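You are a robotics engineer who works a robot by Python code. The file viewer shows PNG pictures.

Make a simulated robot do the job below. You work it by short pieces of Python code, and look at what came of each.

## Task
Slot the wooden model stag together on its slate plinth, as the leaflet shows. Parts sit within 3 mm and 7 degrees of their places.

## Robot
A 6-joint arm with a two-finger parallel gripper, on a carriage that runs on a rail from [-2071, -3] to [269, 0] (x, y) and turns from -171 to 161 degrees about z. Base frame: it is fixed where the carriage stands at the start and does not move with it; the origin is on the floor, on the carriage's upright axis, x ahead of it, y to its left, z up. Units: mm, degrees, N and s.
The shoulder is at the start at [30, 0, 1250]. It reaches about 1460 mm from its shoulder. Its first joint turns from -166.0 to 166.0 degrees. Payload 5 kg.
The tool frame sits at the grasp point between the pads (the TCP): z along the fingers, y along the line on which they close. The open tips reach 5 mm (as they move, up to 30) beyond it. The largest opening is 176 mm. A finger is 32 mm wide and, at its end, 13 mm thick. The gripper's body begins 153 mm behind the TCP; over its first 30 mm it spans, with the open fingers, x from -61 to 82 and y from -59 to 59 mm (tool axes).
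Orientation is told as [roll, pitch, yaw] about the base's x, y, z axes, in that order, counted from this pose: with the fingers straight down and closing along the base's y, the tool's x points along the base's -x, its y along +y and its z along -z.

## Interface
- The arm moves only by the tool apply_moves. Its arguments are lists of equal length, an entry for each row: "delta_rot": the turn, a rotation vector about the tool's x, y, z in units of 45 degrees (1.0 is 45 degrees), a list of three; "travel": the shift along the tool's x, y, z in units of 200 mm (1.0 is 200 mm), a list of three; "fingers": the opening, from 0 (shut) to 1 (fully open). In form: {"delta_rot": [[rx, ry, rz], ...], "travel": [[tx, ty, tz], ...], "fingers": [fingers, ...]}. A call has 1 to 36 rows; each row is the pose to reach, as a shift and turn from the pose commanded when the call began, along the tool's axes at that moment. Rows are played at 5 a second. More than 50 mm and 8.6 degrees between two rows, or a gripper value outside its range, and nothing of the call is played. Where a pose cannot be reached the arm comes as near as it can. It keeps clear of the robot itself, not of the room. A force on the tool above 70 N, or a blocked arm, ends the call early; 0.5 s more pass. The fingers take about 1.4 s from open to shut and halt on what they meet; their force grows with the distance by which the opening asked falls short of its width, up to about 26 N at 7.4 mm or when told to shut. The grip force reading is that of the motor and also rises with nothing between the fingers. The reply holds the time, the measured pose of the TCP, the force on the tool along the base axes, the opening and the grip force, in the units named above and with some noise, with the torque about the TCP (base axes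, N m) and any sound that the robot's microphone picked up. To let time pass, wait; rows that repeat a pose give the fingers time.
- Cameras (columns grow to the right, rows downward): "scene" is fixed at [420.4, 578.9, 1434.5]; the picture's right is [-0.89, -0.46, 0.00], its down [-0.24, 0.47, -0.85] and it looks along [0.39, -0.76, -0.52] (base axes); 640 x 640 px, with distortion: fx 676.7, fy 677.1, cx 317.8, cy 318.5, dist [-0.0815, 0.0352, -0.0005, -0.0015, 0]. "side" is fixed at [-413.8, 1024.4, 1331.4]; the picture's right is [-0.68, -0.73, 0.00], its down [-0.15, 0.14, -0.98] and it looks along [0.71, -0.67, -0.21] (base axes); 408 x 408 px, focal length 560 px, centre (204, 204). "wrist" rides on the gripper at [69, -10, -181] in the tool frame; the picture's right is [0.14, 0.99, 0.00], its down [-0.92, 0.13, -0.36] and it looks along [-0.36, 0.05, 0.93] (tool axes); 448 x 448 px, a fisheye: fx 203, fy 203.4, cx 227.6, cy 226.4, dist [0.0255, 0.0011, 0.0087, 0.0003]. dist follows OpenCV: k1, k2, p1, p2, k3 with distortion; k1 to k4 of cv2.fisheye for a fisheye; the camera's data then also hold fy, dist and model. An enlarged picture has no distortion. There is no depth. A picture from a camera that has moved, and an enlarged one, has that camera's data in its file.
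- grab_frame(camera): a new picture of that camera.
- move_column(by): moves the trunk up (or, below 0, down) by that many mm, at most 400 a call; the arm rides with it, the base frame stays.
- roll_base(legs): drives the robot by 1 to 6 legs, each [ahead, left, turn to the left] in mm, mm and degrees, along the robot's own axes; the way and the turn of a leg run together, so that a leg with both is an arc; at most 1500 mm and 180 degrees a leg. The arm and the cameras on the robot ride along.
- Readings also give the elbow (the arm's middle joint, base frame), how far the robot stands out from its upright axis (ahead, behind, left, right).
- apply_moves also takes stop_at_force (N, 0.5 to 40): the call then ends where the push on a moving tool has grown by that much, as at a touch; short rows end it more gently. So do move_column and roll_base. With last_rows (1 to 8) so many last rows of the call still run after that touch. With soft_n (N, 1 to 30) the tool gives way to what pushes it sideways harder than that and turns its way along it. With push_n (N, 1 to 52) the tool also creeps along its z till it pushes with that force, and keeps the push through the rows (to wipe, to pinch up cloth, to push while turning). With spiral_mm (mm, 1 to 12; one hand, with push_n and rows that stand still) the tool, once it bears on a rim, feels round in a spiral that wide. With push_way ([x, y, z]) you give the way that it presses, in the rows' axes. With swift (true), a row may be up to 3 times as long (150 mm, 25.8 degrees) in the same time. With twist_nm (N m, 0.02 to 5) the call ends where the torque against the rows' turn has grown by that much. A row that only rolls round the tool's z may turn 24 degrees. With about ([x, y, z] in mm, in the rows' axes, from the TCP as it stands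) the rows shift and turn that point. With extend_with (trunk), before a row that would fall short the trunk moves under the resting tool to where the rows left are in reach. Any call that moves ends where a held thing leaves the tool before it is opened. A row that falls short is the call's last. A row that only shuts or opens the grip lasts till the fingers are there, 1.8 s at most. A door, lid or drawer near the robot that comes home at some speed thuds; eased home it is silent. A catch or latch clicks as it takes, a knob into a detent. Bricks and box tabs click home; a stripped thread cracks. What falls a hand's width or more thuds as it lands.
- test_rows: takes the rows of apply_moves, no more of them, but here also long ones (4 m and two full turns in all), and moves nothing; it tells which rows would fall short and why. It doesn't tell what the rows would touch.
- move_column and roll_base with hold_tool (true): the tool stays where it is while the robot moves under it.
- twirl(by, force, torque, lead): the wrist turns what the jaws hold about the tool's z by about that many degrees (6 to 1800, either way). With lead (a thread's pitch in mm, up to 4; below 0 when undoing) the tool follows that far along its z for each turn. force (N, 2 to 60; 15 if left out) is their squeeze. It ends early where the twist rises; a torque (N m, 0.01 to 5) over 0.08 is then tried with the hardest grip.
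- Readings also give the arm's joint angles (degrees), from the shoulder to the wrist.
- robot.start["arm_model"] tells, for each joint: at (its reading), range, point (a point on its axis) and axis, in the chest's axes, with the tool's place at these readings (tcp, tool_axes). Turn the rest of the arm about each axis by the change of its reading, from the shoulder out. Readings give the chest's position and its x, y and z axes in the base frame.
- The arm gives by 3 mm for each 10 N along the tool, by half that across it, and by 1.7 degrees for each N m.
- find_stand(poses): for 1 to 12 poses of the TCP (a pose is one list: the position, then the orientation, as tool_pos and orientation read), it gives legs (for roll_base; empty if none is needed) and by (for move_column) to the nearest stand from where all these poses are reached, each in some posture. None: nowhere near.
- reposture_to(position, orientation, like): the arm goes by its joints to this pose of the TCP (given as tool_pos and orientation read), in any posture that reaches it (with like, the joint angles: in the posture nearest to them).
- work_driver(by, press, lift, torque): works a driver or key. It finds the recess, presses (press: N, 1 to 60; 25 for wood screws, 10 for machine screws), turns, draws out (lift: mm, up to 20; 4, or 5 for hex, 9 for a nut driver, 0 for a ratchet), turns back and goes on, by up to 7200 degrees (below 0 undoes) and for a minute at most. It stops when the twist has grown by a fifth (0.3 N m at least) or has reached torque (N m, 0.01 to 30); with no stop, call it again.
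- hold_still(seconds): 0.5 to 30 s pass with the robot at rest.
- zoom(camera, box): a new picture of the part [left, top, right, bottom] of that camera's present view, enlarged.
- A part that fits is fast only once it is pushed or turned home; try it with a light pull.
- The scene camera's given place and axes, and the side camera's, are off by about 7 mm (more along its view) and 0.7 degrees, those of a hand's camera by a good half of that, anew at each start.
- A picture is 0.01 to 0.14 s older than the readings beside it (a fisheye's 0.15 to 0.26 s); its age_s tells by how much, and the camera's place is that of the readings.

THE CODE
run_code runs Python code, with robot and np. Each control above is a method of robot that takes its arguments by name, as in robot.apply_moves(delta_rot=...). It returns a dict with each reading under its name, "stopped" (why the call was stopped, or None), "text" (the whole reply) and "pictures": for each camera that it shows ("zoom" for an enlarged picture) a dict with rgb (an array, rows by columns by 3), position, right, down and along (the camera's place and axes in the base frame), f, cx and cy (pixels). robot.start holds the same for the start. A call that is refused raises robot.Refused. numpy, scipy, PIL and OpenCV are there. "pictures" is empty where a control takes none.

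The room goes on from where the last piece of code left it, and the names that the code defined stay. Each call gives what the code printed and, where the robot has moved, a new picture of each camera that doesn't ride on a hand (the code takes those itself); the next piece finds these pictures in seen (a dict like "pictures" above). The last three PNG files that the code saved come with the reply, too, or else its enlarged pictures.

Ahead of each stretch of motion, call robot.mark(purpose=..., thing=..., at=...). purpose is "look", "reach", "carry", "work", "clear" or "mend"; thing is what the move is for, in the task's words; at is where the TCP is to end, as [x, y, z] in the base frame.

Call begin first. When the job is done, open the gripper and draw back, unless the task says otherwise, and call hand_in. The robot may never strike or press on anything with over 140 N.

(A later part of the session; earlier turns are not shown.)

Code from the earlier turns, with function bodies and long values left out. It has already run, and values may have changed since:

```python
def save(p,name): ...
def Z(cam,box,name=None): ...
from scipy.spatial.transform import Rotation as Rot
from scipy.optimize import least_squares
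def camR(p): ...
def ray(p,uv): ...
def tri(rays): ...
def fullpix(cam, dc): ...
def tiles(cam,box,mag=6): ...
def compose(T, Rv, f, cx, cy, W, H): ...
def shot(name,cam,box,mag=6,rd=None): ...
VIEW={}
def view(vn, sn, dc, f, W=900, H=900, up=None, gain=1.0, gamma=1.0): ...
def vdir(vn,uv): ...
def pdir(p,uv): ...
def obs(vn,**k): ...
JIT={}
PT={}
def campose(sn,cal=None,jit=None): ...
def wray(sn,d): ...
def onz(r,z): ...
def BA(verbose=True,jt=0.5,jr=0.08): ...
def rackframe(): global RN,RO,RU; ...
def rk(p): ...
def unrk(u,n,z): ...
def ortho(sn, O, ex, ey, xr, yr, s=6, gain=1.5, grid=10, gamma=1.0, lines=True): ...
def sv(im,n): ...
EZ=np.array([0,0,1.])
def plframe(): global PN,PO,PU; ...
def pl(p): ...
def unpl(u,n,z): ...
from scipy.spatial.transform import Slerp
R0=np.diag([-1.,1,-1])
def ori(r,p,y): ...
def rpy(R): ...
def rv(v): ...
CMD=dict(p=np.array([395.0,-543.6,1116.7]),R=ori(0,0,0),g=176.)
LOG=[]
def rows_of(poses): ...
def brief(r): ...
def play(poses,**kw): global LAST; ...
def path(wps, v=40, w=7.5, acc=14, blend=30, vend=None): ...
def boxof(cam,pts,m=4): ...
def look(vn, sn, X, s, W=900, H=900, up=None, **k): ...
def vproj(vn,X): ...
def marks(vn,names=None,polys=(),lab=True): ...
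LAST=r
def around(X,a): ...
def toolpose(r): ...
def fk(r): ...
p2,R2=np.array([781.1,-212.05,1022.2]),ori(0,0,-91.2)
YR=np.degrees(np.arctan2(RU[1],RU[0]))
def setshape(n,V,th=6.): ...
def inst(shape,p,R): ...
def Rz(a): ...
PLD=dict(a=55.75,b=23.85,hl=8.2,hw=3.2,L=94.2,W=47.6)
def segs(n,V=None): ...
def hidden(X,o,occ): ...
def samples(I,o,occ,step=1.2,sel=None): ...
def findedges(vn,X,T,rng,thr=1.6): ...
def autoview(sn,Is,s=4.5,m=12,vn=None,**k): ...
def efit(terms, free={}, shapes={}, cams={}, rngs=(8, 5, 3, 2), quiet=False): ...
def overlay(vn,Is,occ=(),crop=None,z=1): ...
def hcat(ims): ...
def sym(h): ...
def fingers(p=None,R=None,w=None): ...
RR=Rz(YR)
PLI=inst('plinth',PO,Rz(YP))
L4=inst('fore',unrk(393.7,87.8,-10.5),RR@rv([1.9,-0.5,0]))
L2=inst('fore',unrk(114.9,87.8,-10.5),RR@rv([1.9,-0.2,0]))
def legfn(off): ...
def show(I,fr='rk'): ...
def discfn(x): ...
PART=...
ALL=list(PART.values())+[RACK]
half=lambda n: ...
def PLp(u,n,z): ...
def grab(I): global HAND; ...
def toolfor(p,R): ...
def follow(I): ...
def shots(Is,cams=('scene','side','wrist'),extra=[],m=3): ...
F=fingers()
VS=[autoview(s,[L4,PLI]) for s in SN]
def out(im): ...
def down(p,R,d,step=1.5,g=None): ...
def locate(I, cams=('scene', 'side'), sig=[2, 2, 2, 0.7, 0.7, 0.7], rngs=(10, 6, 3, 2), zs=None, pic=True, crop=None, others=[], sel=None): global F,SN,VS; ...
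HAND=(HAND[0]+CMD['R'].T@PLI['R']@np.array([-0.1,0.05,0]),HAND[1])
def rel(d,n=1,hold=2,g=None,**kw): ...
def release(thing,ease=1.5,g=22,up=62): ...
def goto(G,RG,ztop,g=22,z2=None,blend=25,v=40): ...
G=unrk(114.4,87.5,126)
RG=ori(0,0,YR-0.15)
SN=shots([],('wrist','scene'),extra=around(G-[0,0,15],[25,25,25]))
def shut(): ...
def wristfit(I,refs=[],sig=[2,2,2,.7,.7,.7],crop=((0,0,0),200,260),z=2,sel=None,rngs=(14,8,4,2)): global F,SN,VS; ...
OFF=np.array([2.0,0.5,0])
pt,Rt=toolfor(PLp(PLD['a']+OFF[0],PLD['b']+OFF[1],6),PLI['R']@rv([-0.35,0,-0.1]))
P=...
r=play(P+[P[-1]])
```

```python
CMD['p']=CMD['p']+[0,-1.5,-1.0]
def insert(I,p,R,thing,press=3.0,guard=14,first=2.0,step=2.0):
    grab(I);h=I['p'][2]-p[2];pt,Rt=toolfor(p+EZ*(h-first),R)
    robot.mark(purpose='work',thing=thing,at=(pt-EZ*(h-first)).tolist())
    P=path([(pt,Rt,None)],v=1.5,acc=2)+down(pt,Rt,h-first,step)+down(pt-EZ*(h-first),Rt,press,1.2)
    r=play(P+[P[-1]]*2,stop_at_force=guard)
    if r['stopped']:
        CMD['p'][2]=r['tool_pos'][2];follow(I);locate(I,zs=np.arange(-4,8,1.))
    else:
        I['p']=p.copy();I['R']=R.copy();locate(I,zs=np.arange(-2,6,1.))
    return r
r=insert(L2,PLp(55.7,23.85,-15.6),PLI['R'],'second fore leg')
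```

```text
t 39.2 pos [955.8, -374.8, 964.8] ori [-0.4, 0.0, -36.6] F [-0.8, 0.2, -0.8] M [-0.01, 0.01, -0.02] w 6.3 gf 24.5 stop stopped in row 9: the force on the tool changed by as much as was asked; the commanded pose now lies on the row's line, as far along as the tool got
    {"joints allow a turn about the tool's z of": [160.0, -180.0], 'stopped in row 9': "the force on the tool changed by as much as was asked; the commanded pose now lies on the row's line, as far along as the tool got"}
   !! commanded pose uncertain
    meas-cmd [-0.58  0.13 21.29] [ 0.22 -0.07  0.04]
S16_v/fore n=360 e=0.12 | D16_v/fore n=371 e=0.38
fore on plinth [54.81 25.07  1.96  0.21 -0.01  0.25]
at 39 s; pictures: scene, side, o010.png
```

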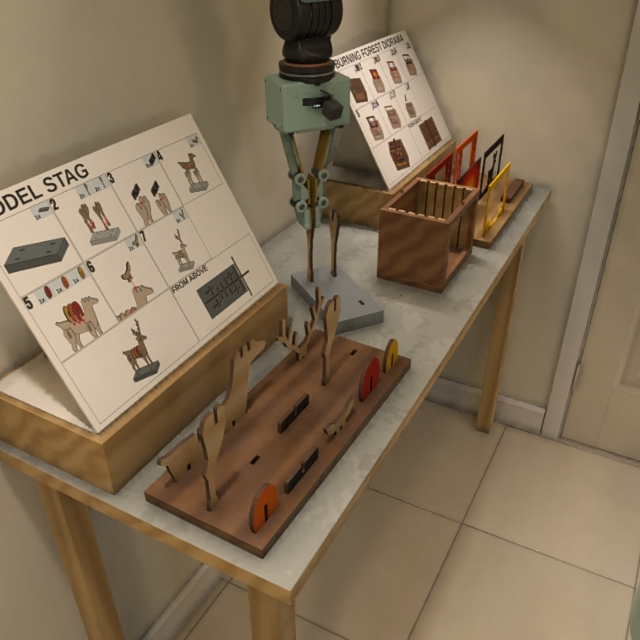

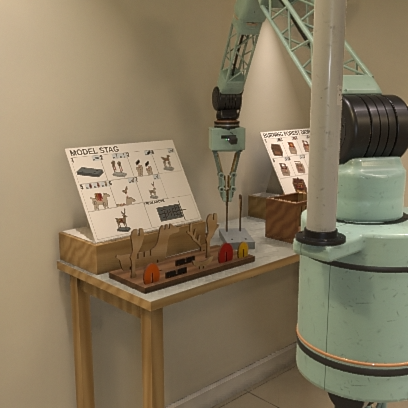

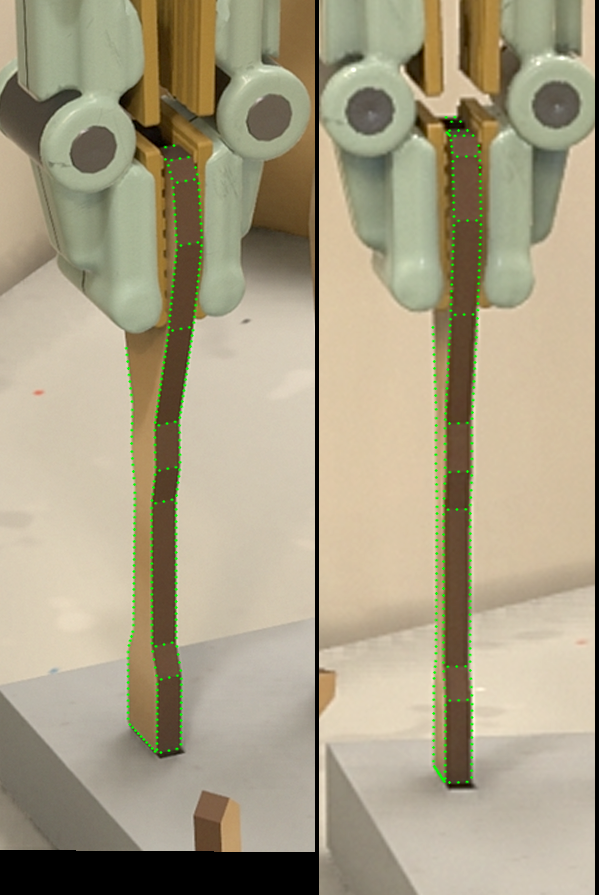

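```python
CH=dict(p=np.mean([r['chest position'] for c,r in LOG],0),R=rv([0,0,-0.103]))
JI=[0,1,3,4,5,6]
def fkq(q6):
    q=np.zeros(7);q[JI]=q6
    return fk({'joint angles':q,'chest axes':CH['R'].T,'chest position':CH['p']})
def ik(p,R,q0):
    def f(q):
        a,B=fkq(q);return np.r_[a-p,300*Rot.from_matrix(B@R.T).as_rotvec()]
    return least_squares(f,q0).x
np.set_printoptions(precision=2,suppress=True,linewidth=200)
for c,r in LOG:
    qm=np.array(r['joint angles'])[JI];p=c['p'].copy()
    if r['stopped']: p[2]=r['tool_pos'][2]
    qc=ik(p,c['R'],qm);print(r['t'],qc,qm-qc,np.array(r['tool_pos'])-p,r['wrist_force'][2])
```

```text
5.1 [ 19.96  33.18 123.49  -0.01  23.34  71.23] [-0.16 -0.08  0.11 -0.59 -0.14  0.57] [ 0.2 -0.1  0.5] 0.7
7.0 [ 19.88  40.24 124.01  -0.01  15.76  71.35] [-0.08 -0.04 -0.01  0.11  0.24 -0.25] [-0.49  0.32  0.16] -0.1
8.2 [ 19.88  40.24 124.01  -0.01  15.76  71.35] [-0.08 -0.04 -0.01  0.11  0.24 -0.35] [-0.39  0.32  0.06] -0.4
10.1 [ 19.88  37.39 123.73  -0.01  18.89  71.35] [-0.08  0.11 -0.13  0.11  0.31 -0.35] [ 1.11  0.52 -0.84] 0.4
13.2 [29.49 48.33 94.64 -0.23 36.93  7.01] [ 0.01 -0.03  0.16  0.13 -0.13 -0.21] [-1.    0.01  0.22] 0.0
17.8 [29.31 49.93 94.27 -0.75 35.82  7.81] [-0.11 -0.03 -0.17 -0.05  0.48 -0.11] [-0.89  0.64  0.  ] 1.0
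18.9 [29.31 50.31 94.3  -0.76 35.41  7.82] [-0.11 -0.41  0.1  -0.34  0.19  0.08] [ 0.51 -0.26  6.3 ] 19.1
19.6 [29.31 50.14 94.29 -0.76 35.59  7.81] [-0.01 -0.24  0.21 -0.14  0.01 -0.01] [ 0.31 -0.56  3.8 ] 14.6
20.8 [29.31 49.79 94.26 -0.75 35.97  7.8 ] [-0.11 -0.09  0.44 -0.35 -0.57  0.2 ] [ 0.11 -0.16 -1.28] -0.9
21.7 [29.31 49.72 94.26 -0.75 36.04  7.8 ] [-0.01  0.08  0.24 -0.15 -0.44 -0.1 ] [ 0.11 -1.06 -3.08] 0.1
22.9 [29.31 49.76 94.26 -0.75 36.    7.8 ] [-0.11 -0.16  0.24 -0.35 -0.2   0.1 ] [-1.09 -0.26 -0.88] -0.3
24.4 [29.3  50.09 94.38 -0.76 35.55  7.82] [-0.1  -0.19  0.02 -0.24  0.25  0.08] [ 0.29 -1.62  2.82] 7.5
25.2 [29.3  49.99 94.37 -0.76 35.65  7.82] [-0.   -0.09  0.03  0.16  0.25 -0.42] [-0.01 -0.42  1.02] -0.6
30.7 [ -6.31  39.3  127.55  -0.01  13.15  97.69] [ 0.01 -0.   -0.05  0.31  0.25 -0.39] [ 0.01 -1.24 -1.04] 0.4
31.6 [ -6.31  39.3  127.55  -0.01  13.15  97.69] [ 0.01 -0.   -0.05  0.31  0.25 -0.39] [ 0.01 -1.34 -1.04] 0.1
36.9 [26.12 48.88 92.99 -0.55 38.16 10.87] [ 0.08  0.02  0.11 -0.05 -0.16 -0.27] [-0.42 -1.82 -0.8 ] -0.3
39.2 [26.02 49.22 92.7  -1.02 38.13 11.33] [-0.02 -0.12  0.3   0.42 -0.23 -0.53] [-0.58  0.13  0.  ] -0.8
at 39 s; pictures: none, as the robot has not moved
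```

```python
robot.mark(purpose='mend',thing='second fore leg',at=(CMD['p']+PLI['R']@np.array([0.8,-1.2,0.2])).tolist())
def nudge(d,n=1,hold=1,**kw): return rel(PLI['R']@np.array(d,float),n,hold,**kw)
grab(L2);r=nudge([0.8,-1.2,0.2]);follow(L2);locate(L2,crop=((0,0,10),200,200))
```

```text
t 39.8 pos [955.3, -376.5, 963.2] ori [-0.2, 0.0, -36.4] F [-0.4, -0.4, -0.5] M [0.05, 0.03, 0.02] w 6.3 gf 25.0 stop None
    {"joints allow a turn about the tool's z of": [160.0, -180.0]}
    meas-cmd [-1.01 -0.13 -1.8 ] [ 0.39 -0.19  0.24]
S17_v/fore n=359 e=0.14 | D17_v/fore n=387 e=0.36
fore on plinth [55.16 23.79  1.83  0.29  0.01  0.12]
at 40 s; pictures: scene, side, o011.png
```

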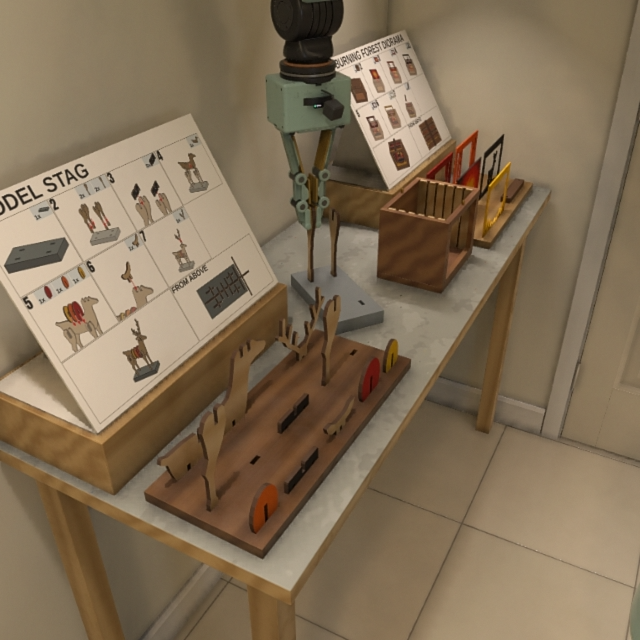

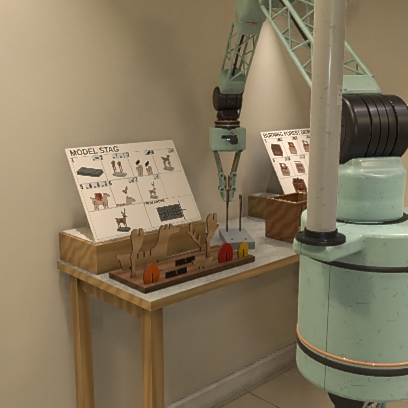

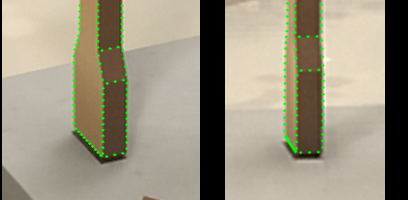

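```python
def insert(I,p,thing,press=3.0,guard=13,first=1.0,step=2.0,slow=4,R=None,zs=np.arange(-2,6,1.),**kw):
    # shift only; slow for the first millimetres
    grab(I);h=I['p'][2]-p[2];d=p-I['p'];d[2]=-first;pt=CMD['p']+d;Rt=CMD['R'];h-=first
    robot.mark(purpose='work',thing=thing,at=(pt-EZ*h).tolist())
    P=path([(pt,Rt,None)],v=1.5,acc=3)+down(pt,Rt,slow,1.0)+down(pt-EZ*slow,Rt,h-slow,step)+(down(pt-EZ*h,Rt,press,1.2) if press>0 else [])
    r=play(P+[P[-1]]*2,stop_at_force=guard)
    if r['stopped']:
        CMD['p'][2]=r['tool_pos'][2];follow(I);locate(I,zs=np.arange(-4,8,1.),**kw)
    else:
        I['p']=p.copy();locate(I,zs=zs,**kw)
    return r
r=insert(L2,PLp(55.6,23.85,-15.6),'second fore leg',first=0.2)
```

```text
t 43.4 pos [955.6, -375.9, 945.5] ori [-0.6, 0.0, -36.4] F [0.9, 1.0, 7.0] M [0.07, 0.01, 0.01] w 6.3 gf 24.6 stop None
    {'mean force': [0.2, 0.72, 7.06], "joints allow a turn about the tool's z of": [160.0, -180.0]}
    meas-cmd [-1.11  0.69  0.93] [0.06 0.05 0.24]
S18_v/fore n=300 e=0.17 | D18_v/fore n=315 e=0.37
fore on plinth [ 55.64  23.91 -15.5    0.27   0.02  -0.01]
at 43 s; pictures: scene, side, o012.png
```

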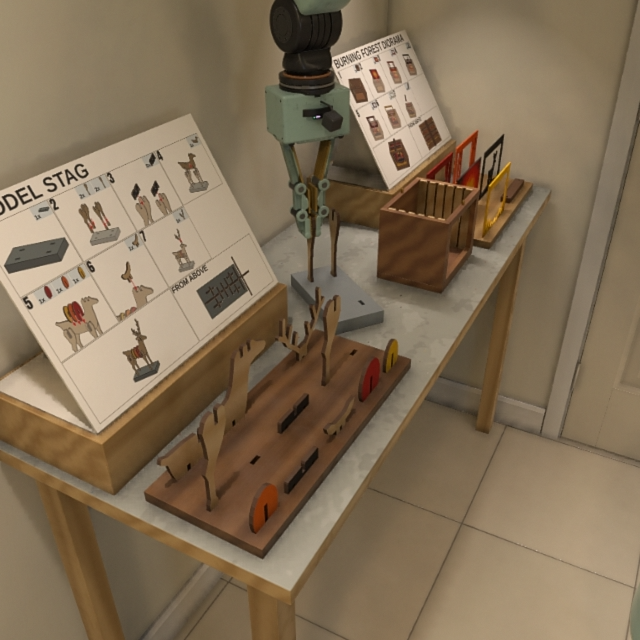

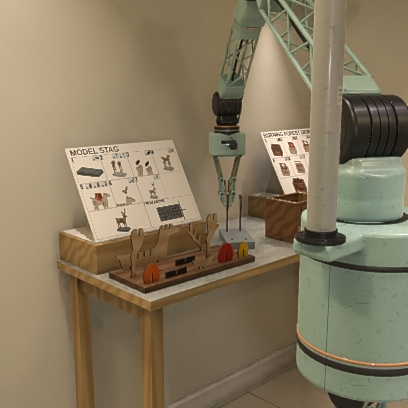

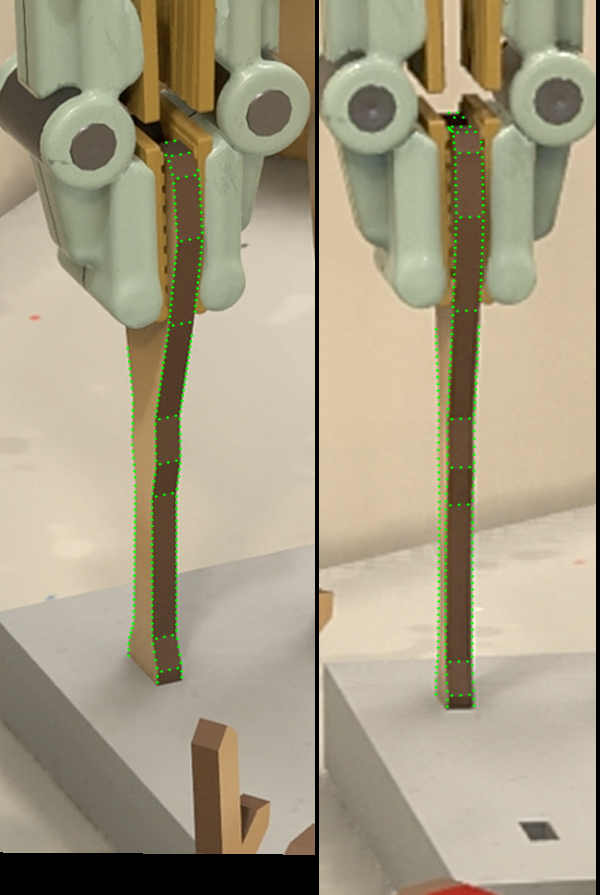

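```python
CMD['p']=CMD['p']+[-0.5,0.3,-1.2]
release('second fore leg')
L3=PART['l3'];L1=PART['l1']
def leggrasp(I):
    s=show(I);R=RR@rv([0,s[4],-0.1]);G=unrk(s[0],87.45,s[2])+R@np.array([6,0,136.5]);return G,R@R0
G,RG=leggrasp(L3);print(rpy(RG))
robot.mark(purpose='reach',thing='first hind leg',at=G.tolist())
r=play(goto(G,RG,1030,22,blend=28,v=34))
def peek():
    SN=shots([],('wrist','scene'),extra=around(CMD['p']-[0,0,15],[25,25,25]))
    look('t1',SN[0],CMD['p']-[0,0,30],7,420,420,gain=1.6);look('t2',SN[1],CMD['p']-[0,0,20],4.5,420,420,gain=1.6);out(hcat([VIEW[v]['rgb'] for v in('t1','t2')]))
locate(L2,sig=[1,1,1,1.5,1.5,1.5],rngs=(14,8,4,2),pic=False);peek()
```

```text
t 44.2 pos [956.7, -375.1, 945.6] ori [-0.6, 0.0, -36.4] F [0.6, 0.5, -1.0] M [-0.04, -0.03, -0.01] w 21.9 gf 0.0 stop None
    {'mean force': [-0.12, 0.13, -0.01], "joints allow a turn about the tool's z of": [160.0, -180.0]}
    meas-cmd [0.49 1.19 0.73] [0.06 0.05 0.24]
[ -0.     2.79 -91.42]
t 48.2 pos [785.0, -133.3, 943.0] ori [-0.3, 2.9, -91.3] F [0.3, 0.5, 0.3] M [0.03, -0.02, 0.01] w 21.9 gf 0.1 stop None
    {"joints allow a turn about the tool's z of": [100.0, -240.0]}
    meas-cmd [-1.83  0.85  0.21] [0.12 0.29 0.13]
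D19_v/fore n=404 e=0.37
fore on plinth [ 56.02  23.93 -15.62  -0.01   0.08   0.16]
at 48 s; pictures: scene, side, o013.png
```

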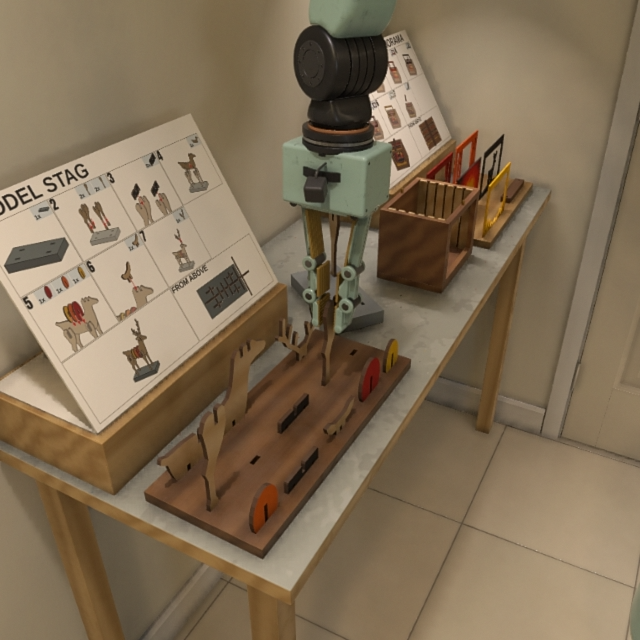

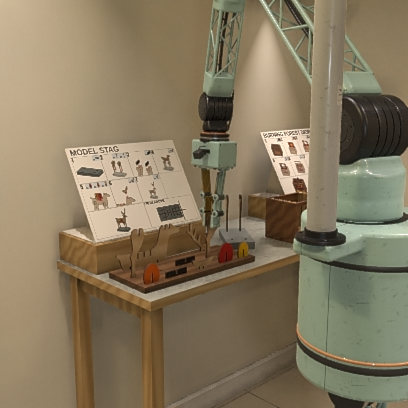

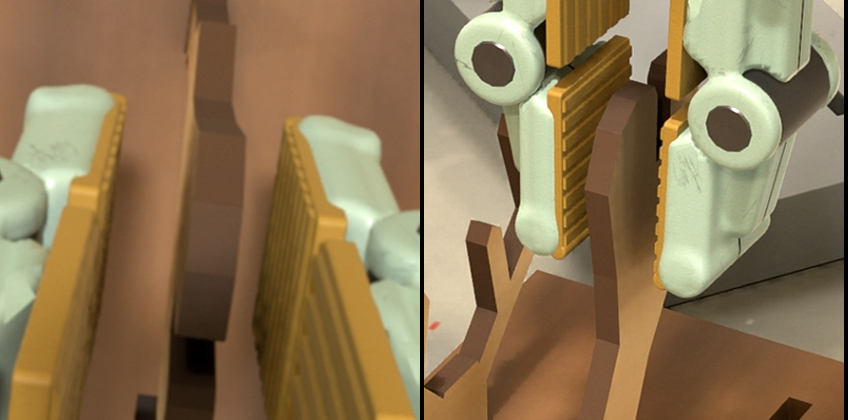

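```python
r=shut();assert 5<r['gripper_width']<7.5
grab(L3);HAND=(HAND[0]*[1,0,1],R0.copy())
pt,Rt=toolfor(PLp(-PLD['a']+2.2,-PLD['b']+0.6,5),PLI['R']@rv([-0.45,0,-0.1]))
robot.mark(purpose='carry',thing='first hind leg',at=pt.tolist())
P=path([(G+EZ*48+RU*1.2,None,None),(unrk(440,95,185),ori(0,1,YR+25),None),(pt+EZ*30,Rt,None),(pt,Rt,None)],v=30,acc=6,blend=22)
r=play(P+[P[-1]])
follow(L3);wristfit(L3)
```

```text
t 49.2 pos [785.4, -133.0, 942.6] ori [-0.2, 2.9, -91.3] F [-0.3, 0.1, 0.3] M [-0.01, -0.05, 0.0] w 5.9 gf 24.6 stop None
    {'mean force': [0.23, 0.36, -0.03], "joints allow a turn about the tool's z of": [100.0, -240.0]}
    meas-cmd [-1.43  1.15 -0.19] [0.12 0.19 0.13]
t 52.9 pos [841.9, -348.2, 967.8] ori [-0.5, 0.2, -36.8] F [-0.3, 0.0, -1.0] M [-0.01, -0.05, -0.02] w 5.9 gf 24.5 stop None
    {"joints allow a turn about the tool's z of": [160.0, -180.0]}
    meas-cmd [0.19 1.31 0.7 ] [ 0.09  0.24 -0.29]
fixed only [-55.55 -22.62   5.46  -0.18  -0.08  -0.25]
S21_v/hind n=330 e=0.14 | D21_v/hind n=348 e=0.40 | W22_v/hind n=263 e=0.32 | W22_v/plinth n=120 e=0.26
all [-55.98 -22.39   5.45  -0.04   0.17  -0.3 ] jit [-0.47 -0.78 -0.79 -0.03  0.22  0.04]
at 53 s; pictures: scene, side, o014.png
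```

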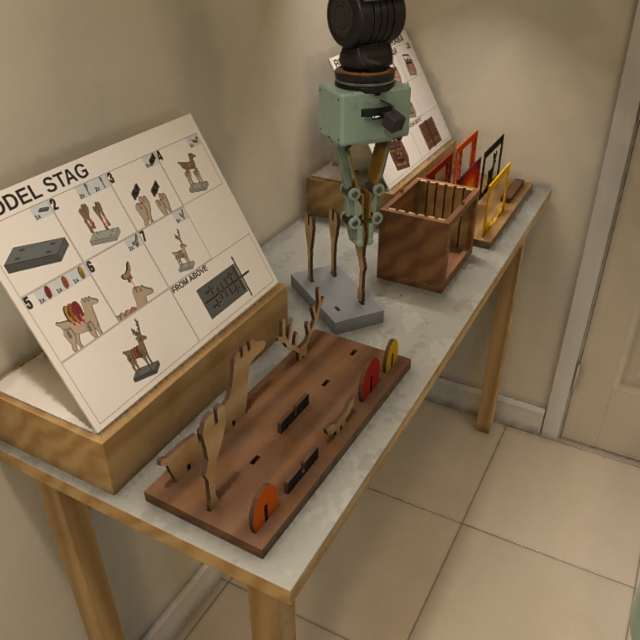

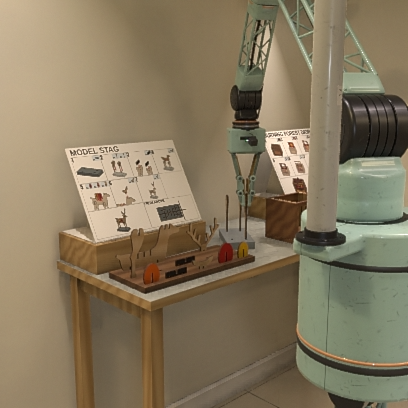

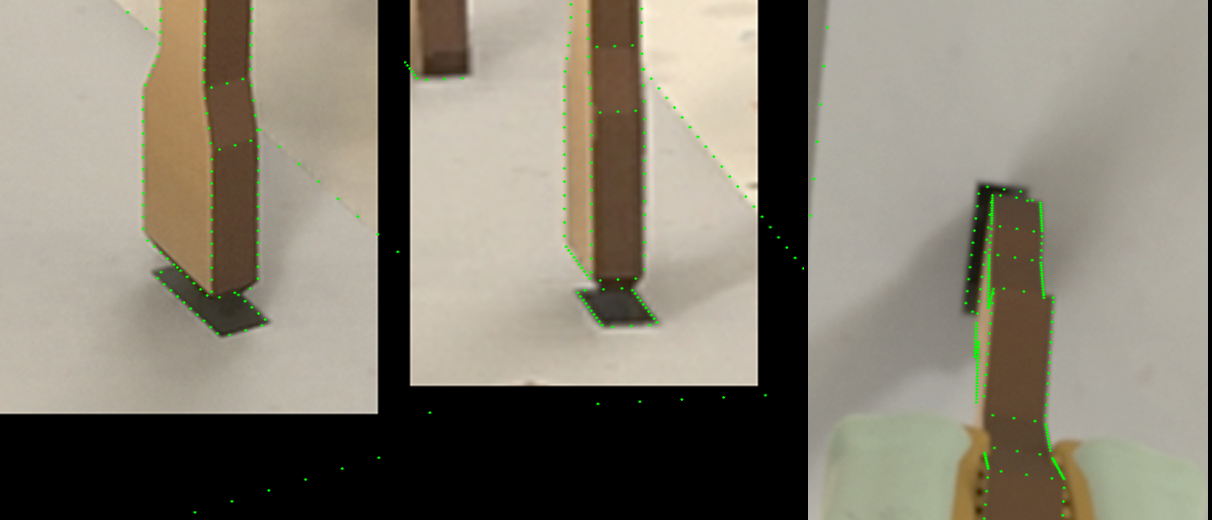

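```python
def lineup(I,target,z,tol=0.6,ref=(0,0,0),tries=2,**kw):
    for k in range(tries):
        c=(I['p']+I['R']@np.array(ref,float)-PLI['p'])@PLI['R'];d=np.array([target[0]-c[0],target[1]-c[1],min(z-c[2],0)])
        if np.abs(d[:2]).max()<(tol if k else 0.35): return True
        grab(I);nudge(d,max(1,int(np.ceil(np.linalg.norm(d)/1.8))),1);follow(I);locate(I,pic=False,**kw)
    c=(I['p']+I['R']@np.array(ref,float)-PLI['p'])@PLI['R'];return np.abs(np.array(target)-c[:2]).max()<tol
if lineup(L3,(-55.8,-23.9),2.4): r=insert(L3,PLp(-55.7,-23.95,-15.6),'first hind leg',first=0.3)
```

```text
t 53.6 pos [841.3, -350.1, 964.3] ori [-0.5, 0.3, -36.8] F [-0.5, -0.9, 0.7] M [0.07, -0.01, -0.01] w 5.9 gf 24.6 stop None
    {"joints allow a turn about the tool's z of": [160.0, -180.0]}
    meas-cmd [0.34 0.74 0.25] [ 0.15  0.32 -0.29]
S23_v/hind n=328 e=0.15 | D23_v/hind n=350 e=0.34
hind on plinth [-55.16 -23.92   1.49  -0.13   0.04  -0.28]
t 54.3 pos [840.4, -348.2, 965.2] ori [-0.5, 0.2, -36.8] F [0.2, 0.3, -0.8] M [-0.01, 0.01, 0.02] w 5.9 gf 24.8 stop None
    {"joints allow a turn about the tool's z of": [160.0, -180.0]}
    meas-cmd [-0.07  2.24  1.15] [ 0.09  0.24 -0.29]
S24_v/hind n=329 e=0.17 | D24_v/hind n=346 e=0.37
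hind on plinth [-55.82 -23.59   1.97  -0.17  -0.06  -0.18]
t 57.8 pos [838.8, -349.2, 946.9] ori [-0.4, 0.0, -36.3] F [-0.7, 1.7, 7.8] M [0.17, 0.09, 0.01] w 5.9 gf 24.3 stop None
    {'mean force': [-0.03, 0.95, 8.17], "joints allow a turn about the tool's z of": [160.0, -180.0]}
    meas-cmd [-1.56  1.61  3.42] [0.05 0.02 0.21]
S25_v/hind n=242 e=0.15 | D25_v/hind n=271 e=0.35
hind on plinth [-56.02 -23.91 -16.04   0.29  -0.2    0.25]
at 58 s; pictures: scene, side, o015.png
```

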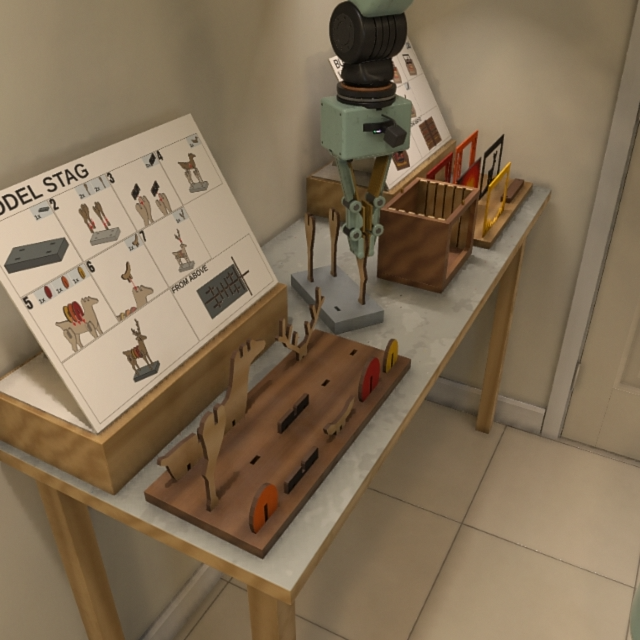

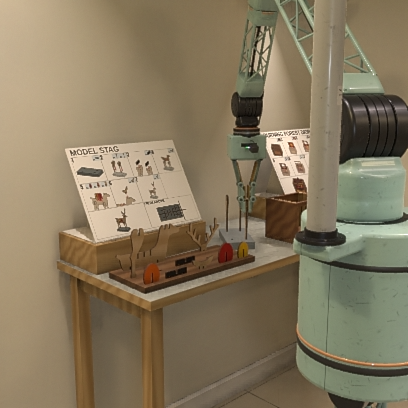

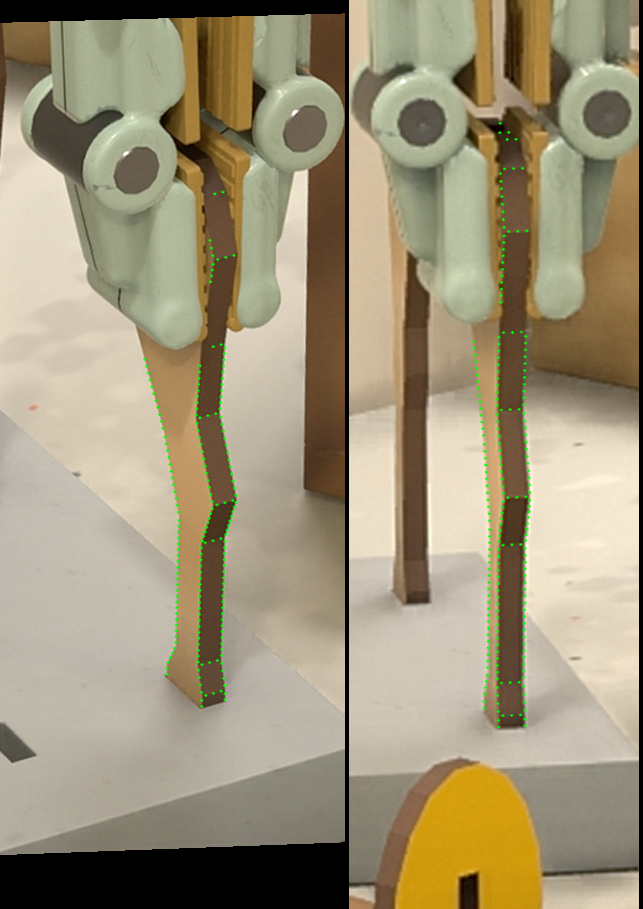

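```python
CMD['p']=CMD['p']+[-0.7,1.0,0.3]
release('first hind leg')
G,RG=leggrasp(L1)
robot.mark(purpose='reach',thing='second hind leg',at=G.tolist())
r=play(goto(G,RG,1030,22,blend=28,v=36))
for I in (L2,L3): locate(I,sig=[1,1,1,1.5,1.5,1.5],rngs=(14,8,4,2),pic=False)
peek()
```

```text
t 58.7 pos [839.0, -349.1, 945.0] ori [-0.4, 0.0, -36.3] F [0.2, 0.4, 0.8] M [-0.03, 0.03, 0.0] w 22.1 gf 0.0 stop None
    {'mean force': [-0.33, -0.45, 0.37], "joints allow a turn about the tool's z of": [160.0, -180.0]}
    meas-cmd [-0.66  0.71 -0.28] [0.05 0.02 0.21]
t 63.7 pos [794.4, 143.8, 939.5] ori [-0.1, 2.9, -91.5] F [-0.2, 0.5, 0.4] M [-0.03, 0.02, -0.01] w 22.1 gf 0.1 stop None
    {"joints allow a turn about the tool's z of": [80.0, -260.0]}
    meas-cmd [ 1.17 -0.17 -3.1 ] [ 0.05  0.1  -0.08]
S26_v/fore n=420 e=0.17 | D26_v/fore n=414 e=0.37
fore on plinth [ 55.59  23.99 -15.5    0.01   0.07   0.17]
S27_v/hind n=432 e=0.13 | D27_v/hind n=427 e=0.37
hind on plinth [-56.07 -23.84 -15.81  -0.05   1.67   0.21]
at 64 s; pictures: scene, side, o016.png
```

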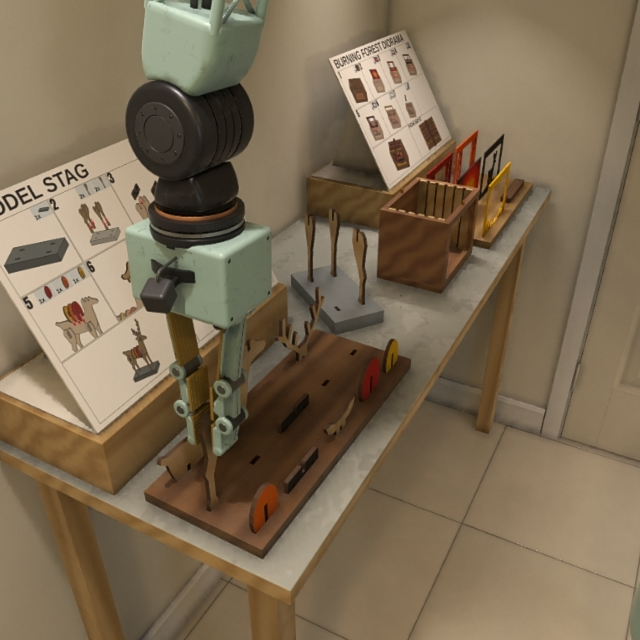

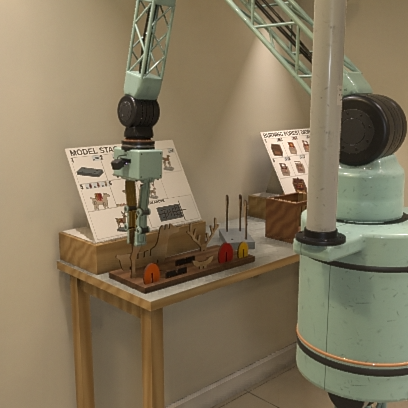

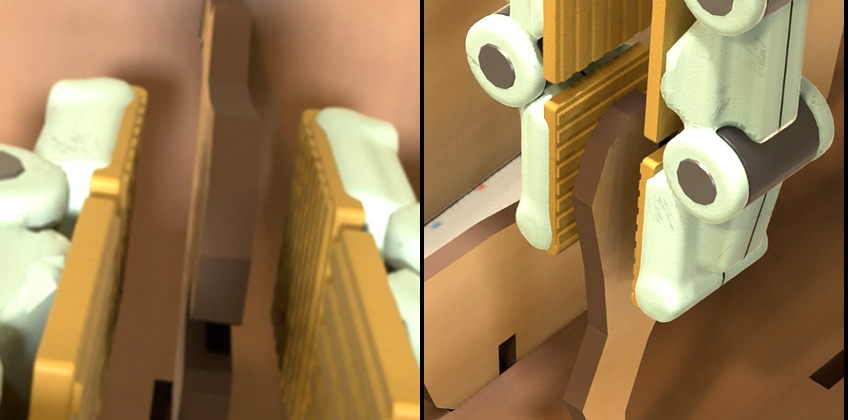

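```python
r=shut();assert 5<r['gripper_width']<7.5
grab(L1);HAND=(HAND[0]*[1,0,1],R0.copy())
pt,Rt=toolfor(PLp(-PLD['a']+1.6,PLD['b']-0.3,4),PLI['R']@rv([-0.45,0,-0.1]))
robot.mark(purpose='carry',thing='second hind leg',at=pt.tolist())
P=path([(G+EZ*62+RU*1.5,None,None),(unrk(445,92,190),ori(0,0.5,YR+38),None),(pt+EZ*35,Rt,None),(pt,Rt,None)],v=34,acc=6,blend=28)
r=play(P+[P[-1]])
follow(L1);wristfit(L1,[L3],rngs=(18,10,5,2))
```

```text
t 64.7 pos [794.3, 143.8, 939.7] ori [-0.1, 2.9, -91.5] F [-0.2, -0.2, -0.1] M [0.0, 0.0, 0.01] w 6.1 gf 24.8 stop None
    {'mean force': [-0.23, 0.16, 0.3], "joints allow a turn about the tool's z of": [80.0, -260.0]}
    meas-cmd [ 1.07 -0.17 -2.9 ] [ 0.05  0.1  -0.08]
t 69.8 pos [869.9, -313.4, 964.0] ori [-0.4, 0.0, -36.5] F [1.7, 1.0, -0.6] M [0.0, 0.02, 0.02] w 6.1 gf 24.4 stop None
    {"joints allow a turn about the tool's z of": [160.0, -180.0]}
    meas-cmd [ 0.84 -1.97 -2.11] [0.05 0.02 0.01]
fixed only [-56.91  23.48   5.31   0.06   0.38   0.17]
S29_v/hind n=314 e=0.16 | D29_v/hind n=343 e=0.33 | W30_v/hind n=255 e=0.28 | W30_v/plinth n=81 e=0.45 | W30_v/hind n=359 e=0.25
all [-57.18  23.6    5.33   0.12   0.52   0.1 ] jit [-0.81 -0.9  -1.4   0.12  0.25  0.06]
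at 70 s; pictures: scene, side, o017.png
```

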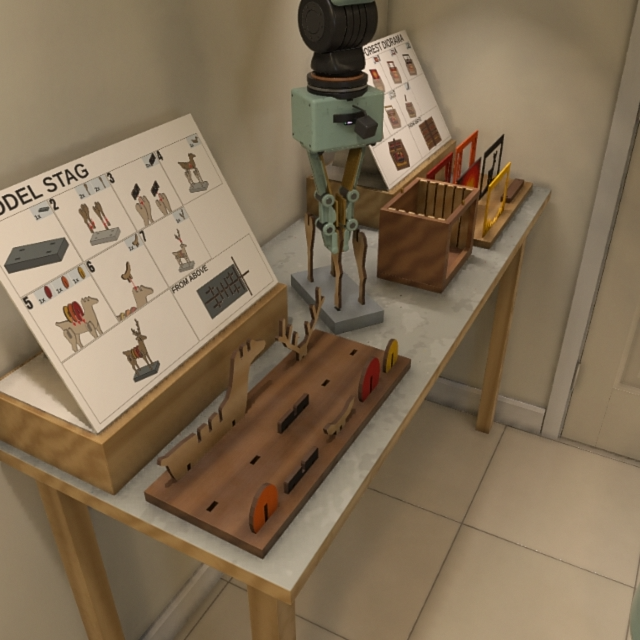

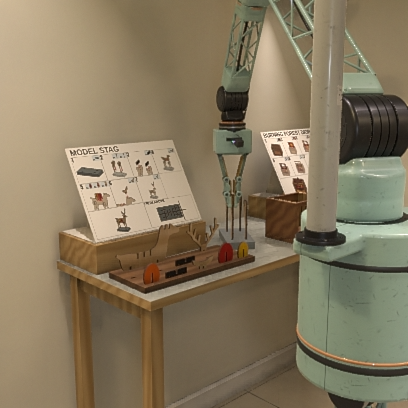

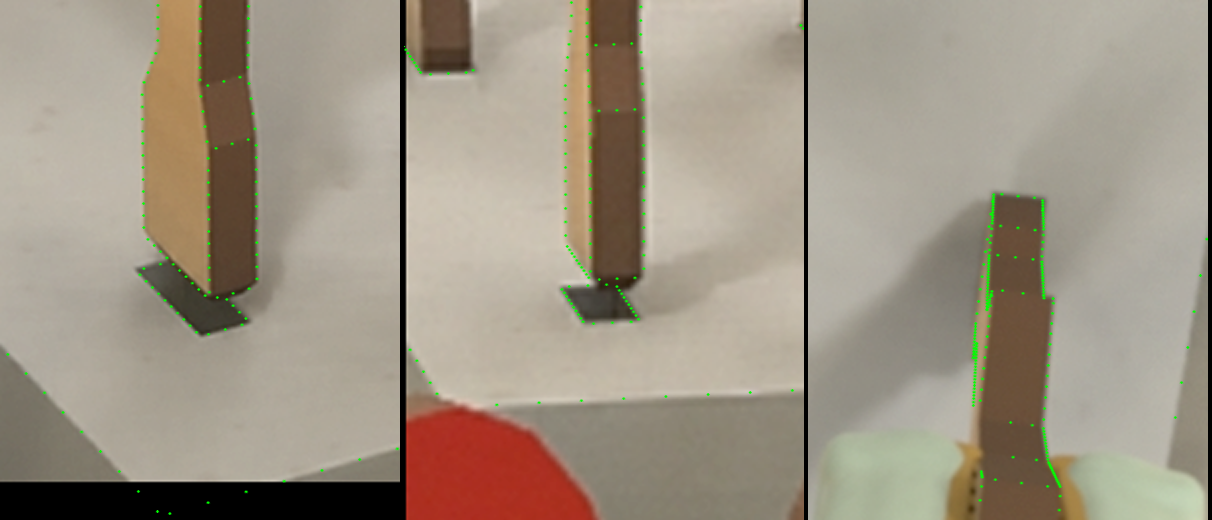

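```python
CMD['p']=CMD['p']+[0.8,-1.6,-2.3]
if lineup(L1,(-55.9,23.9),2.6,tol=0.7): r=insert(L1,PLp(-55.85,23.9,-15.9),'second hind leg',first=0.3,press=2.5)
```

```text
t 70.8 pos [870.7, -312.6, 963.2] ori [-0.4, -0.1, -36.5] F [-0.7, 0.3, 0.3] M [0.01, -0.05, -0.02] w 6.1 gf 24.6 stop None
    {"joints allow a turn about the tool's z of": [160.0, -180.0]}
    meas-cmd [-0.37  0.95  2.12] [-0.01 -0.06  0.01]
S31_v/hind n=340 e=0.18 | D31_v/hind n=356 e=0.35
hind on plinth [-56.76  23.94   3.43   0.04   0.4    0.12]
t 71.3 pos [869.8, -312.8, 961.0] ori [-0.4, 0.0, -36.5] F [0.9, -0.5, 0.1] M [-0.01, -0.01, 0.01] w 6.1 gf 24.7 stop None
    {"joints allow a turn about the tool's z of": [160.0, -180.0]}
    meas-cmd [-1.94  1.29  0.74] [0.05 0.02 0.01]
S32_v/hind n=339 e=0.14 | D32_v/hind n=357 e=0.40
hind on plinth [-55.67  23.36   2.14   0.01   0.38   0.15]
t 74.9 pos [871.0, -313.2, 943.0] ori [-0.4, -0.1, -36.5] F [-1.0, 0.1, 3.9] M [0.07, 0.08, -0.02] w 6.1 gf 24.4 stop None
    {'mean force': [-0.22, 0.31, 5.62], "joints allow a turn about the tool's z of": [160.0, -180.0]}
    meas-cmd [-0.93  0.35  3.28] [-0.01 -0.06  0.01]
S33_v/hind n=280 e=0.14 | D33_v/hind n=301 e=0.40
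hind on plinth [-55.97  23.81 -15.95  -0.09   0.51   0.05]
at 75 s; pictures: scene, side, o018.png
```

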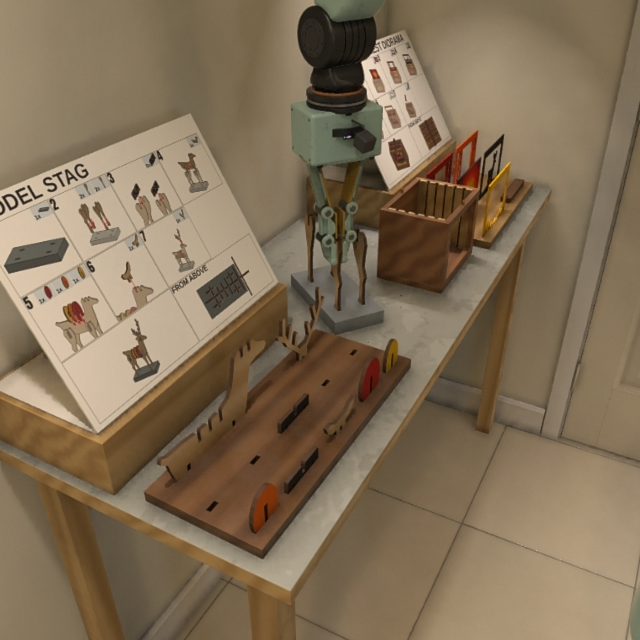

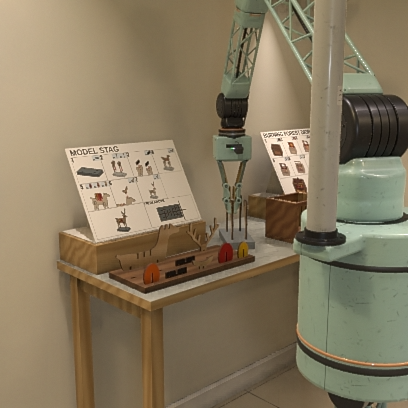

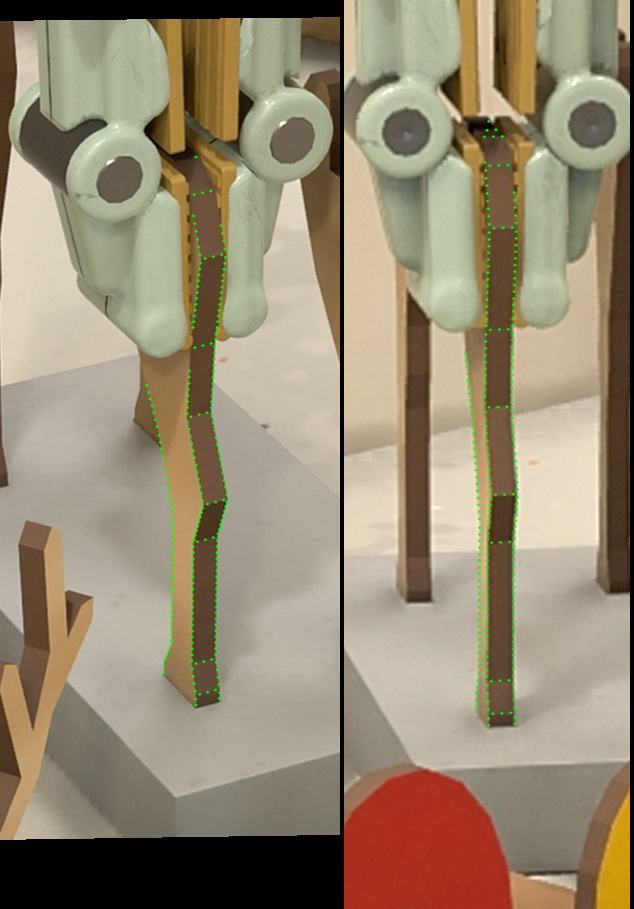

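```python
CMD['p']=CMD['p']+[-0.9,0.8,1.2]
release('second hind leg')
B1=PART['b1'];B2=PART['b2']
G=B1['p']+EZ*34.5;RG=ori(0,0,YR-0.05)
robot.mark(purpose='reach',thing='first cross bar',at=G.tolist())
p=CMD['p'].copy()
P=path([([p[0],p[1],1025],None,None),(G+EZ*135,RG,None),(G+EZ*6,RG,None)],v=36,acc=8,blend=32);r=play(P+[P[-1]])
print([R2.T@(PT[n]-p2) for n in('k2a','k2b')])
th=np.radians(np.arange(0,360,30));setshape('knob',np.c_[np.cos(th),np.sin(th)]*5.0,0.1)
def seetool(pic=False):
    p,R=toolpose(LAST);w=LAST['gripper_width']
    Ks=[inst('knob',p+R@np.array([15.4,s*(17.9+w/2),-14.6]),np.c_[R[:,1],-R[:,0],R[:,2]]) for s in(1,-1)]
    SN=shots(Ks,('scene','side'));VS=[autoview(s,Ks,m=8) for s in SN];c0=(Ks[0]['p']+Ks[1]['p'])/2
    T=[(v,k,[],None) for v in VS for k in Ks];efit(T,[(Ks,[2,2,2,.01,.01,.01])],rngs=(10,6,3),quiet=True);efit(T,[(k,[.5,.5,.5,.01,10,.01]) for k in Ks],rngs=(3,2),quiet=True)
    d=(Ks[0]['p']+Ks[1]['p'])/2-c0;print('seen-reading',d,'seen-cmd',p+d-CMD['p'],'span',np.linalg.norm(Ks[0]['p']-Ks[1]['p'])-w)
    if pic: out(hcat([overlay(v,Ks,z=2) for v in VS]))
    return p+d
tp=seetool(True);print(rk(tp)-rk(G))
for I in (L4,L2,L3,L1): locate(I,sig=[1,1,1,1.5,1.5,1.5],rngs=(14,8,4,2),pic=False)
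```

```text
t 75.8 pos [872.3, -313.0, 942.8] ori [-0.4, 0.1, -36.5] F [0.3, 0.3, 0.7] M [-0.01, -0.01, 0.0] w 22.0 gf 0.0 stop None
    {'mean force': [0.26, 0.08, 0.2], "joints allow a turn about the tool's z of": [160.0, -180.0]}
    meas-cmd [ 1.27 -0.25  0.38] [0.11 0.1  0.01]
t 80.0 pos [790.5, -30.7, 858.2] ori [-0.2, 0.0, -91.2] F [0.1, -0.1, 0.2] M [0.01, 0.04, 0.03] w 22.0 gf 0.1 stop None
    {"joints allow a turn about the tool's z of": [90.0, -260.0]}
    meas-cmd [1.09 0.04 0.44] [0.   0.2  0.17]
[array([ 15.49,  34.83, -14.65]), array([ 15.2 , -34.61, -14.61])]
seen-reading [-1.31  0.01  1.76] seen-cmd [-0.22  0.05  2.2 ] span 35.54374694472363
[-0.04 -0.22  8.2 ]
S35_v/fore n=199 e=0.17 | D35_v/fore n=413 e=0.40
fore on plinth [ 55.47 -23.94 -15.47  -0.01  -0.07   0.18]
S36_v/fore n=117 e=0.45 | D36_v/fore n=414 e=0.37
fore on plinth [ 55.02  24.09 -15.44   0.01   0.07   0.15]
S37_v/hind n=429 e=0.15 | D37_v/hind n=424 e=0.37
hind on plinth [-56.14 -23.86 -15.8   -0.04   1.72   0.1 ]
S38_v/hind n=133 e=0.36 | D38_v/hind n=425 e=0.37
hind on plinth [-55.96  23.76 -16.05   0.03   1.18  -0.06]
at 80 s; pictures: scene, side, o019.png
```

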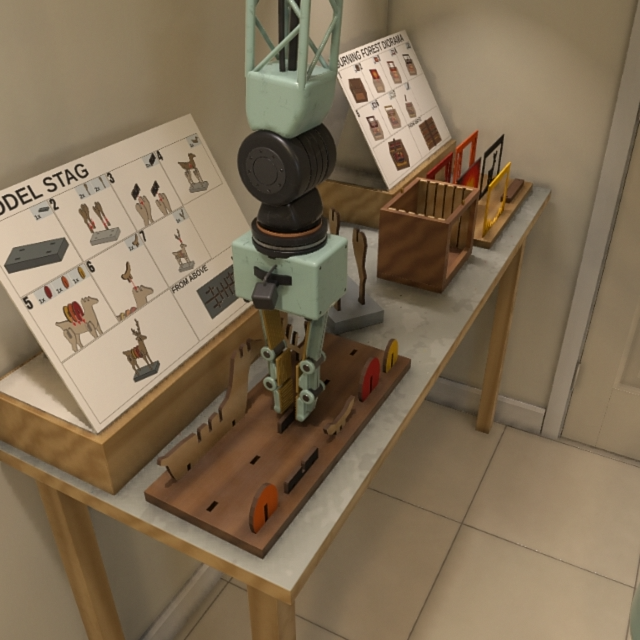

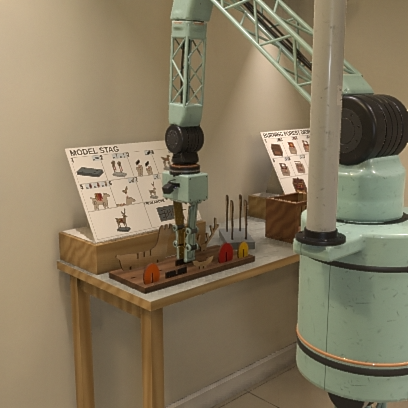

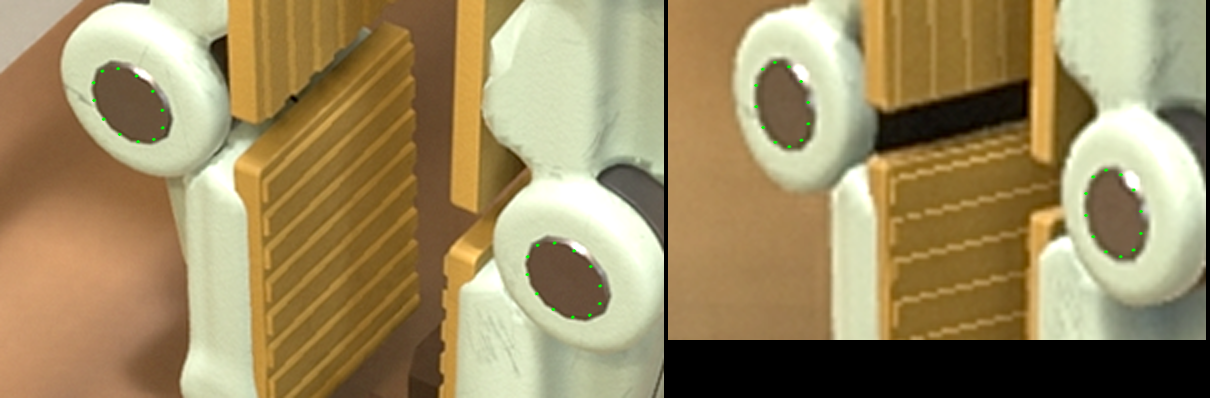

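```python
def take(I,d,g=None):
    p=CMD['p']+np.array(d,float);P=path([(p,None,g)],v=5,acc=4)
    r=play(P+[P[-1]]+[(p,CMD['R'],0)]*2);assert 4.5<r['gripper_width']<7.5;grab(I);return r
take(B1,[0.2,0,-9])
RC=PLI['R']@Rz(-90)
def carry(I,tgt,Rp,thing,via,lift=45,above=40,off=(1.5,0,0),roll=-0.45,blend=28):
    pt,Rt=toolfor(PLp(*(np.array(tgt)+off)),PLI['R']@rv([roll,0,-0.1])@PLI['R'].T@Rp)
    robot.mark(purpose='carry',thing=thing,at=pt.tolist());p=CMD['p'].copy();sl=Slerp([0,1],Rot.from_matrix([CMD['R'],Rt]))
    P=path([(p+EZ*lift,None,None)]+[(v,sl(f).as_matrix(),None) for v,f in via]+[(pt+EZ*above,Rt,None),(pt,Rt,None)],v=34,acc=6,blend=blend)
    r=play(P+[P[-1]]);follow(I);return r
r=carry(B1,(55.6,0,147.5),RC,'first cross bar',[(unrk(300,105,225),0.35)])
wristfit(B1,[L2,L4],crop=((0,0,-10),420,300),z=1.5,rngs=(18,10,5,2))
```

```text
t 81.7 pos [789.0, -30.6, 848.4] ori [-0.3, 0.0, -91.2] F [-0.3, -0.2, 0.1] M [0.03, 0.0, 0.04] w 6.2 gf 25.1 stop None
    {'mean force': [-0.1, 0.39, 0.62], "joints allow a turn about the tool's z of": [90.0, -270.0]}
    meas-cmd [-0.61  0.14 -0.36] [0.01 0.3  0.17]
t 86.6 pos [939.1, -393.6, 1005.2] ori [-0.3, -0.6, -126.1] F [0.4, 0.3, -0.5] M [0.0, 0.01, -0.03] w 6.2 gf 24.7 stop None
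    {"joints allow a turn about the tool's z of": [70.0, -270.0]}
    meas-cmd [-0.49  0.2   0.51] [-0.1   0.19  0.44]
fixed only [ 57.43   1.16 149.62  -0.3   -5.25 -89.55]
S39_v/bar n=152 e=0.28 | D39_v/bar n=198 e=0.57 | W40_v/bar n=216 e=0.35 | W40_v/plinth n=131 e=0.50 | W40_v/fore n=305 e=0.30 | W40_v/fore n=6 e=0.61
all [ 57.23   1.22 149.63  -0.19  -5.57 -89.68] jit [-1.43  0.96 -0.66 -0.05  0.04 -0.08]
at 87 s; pictures: scene, side, o020.png
```

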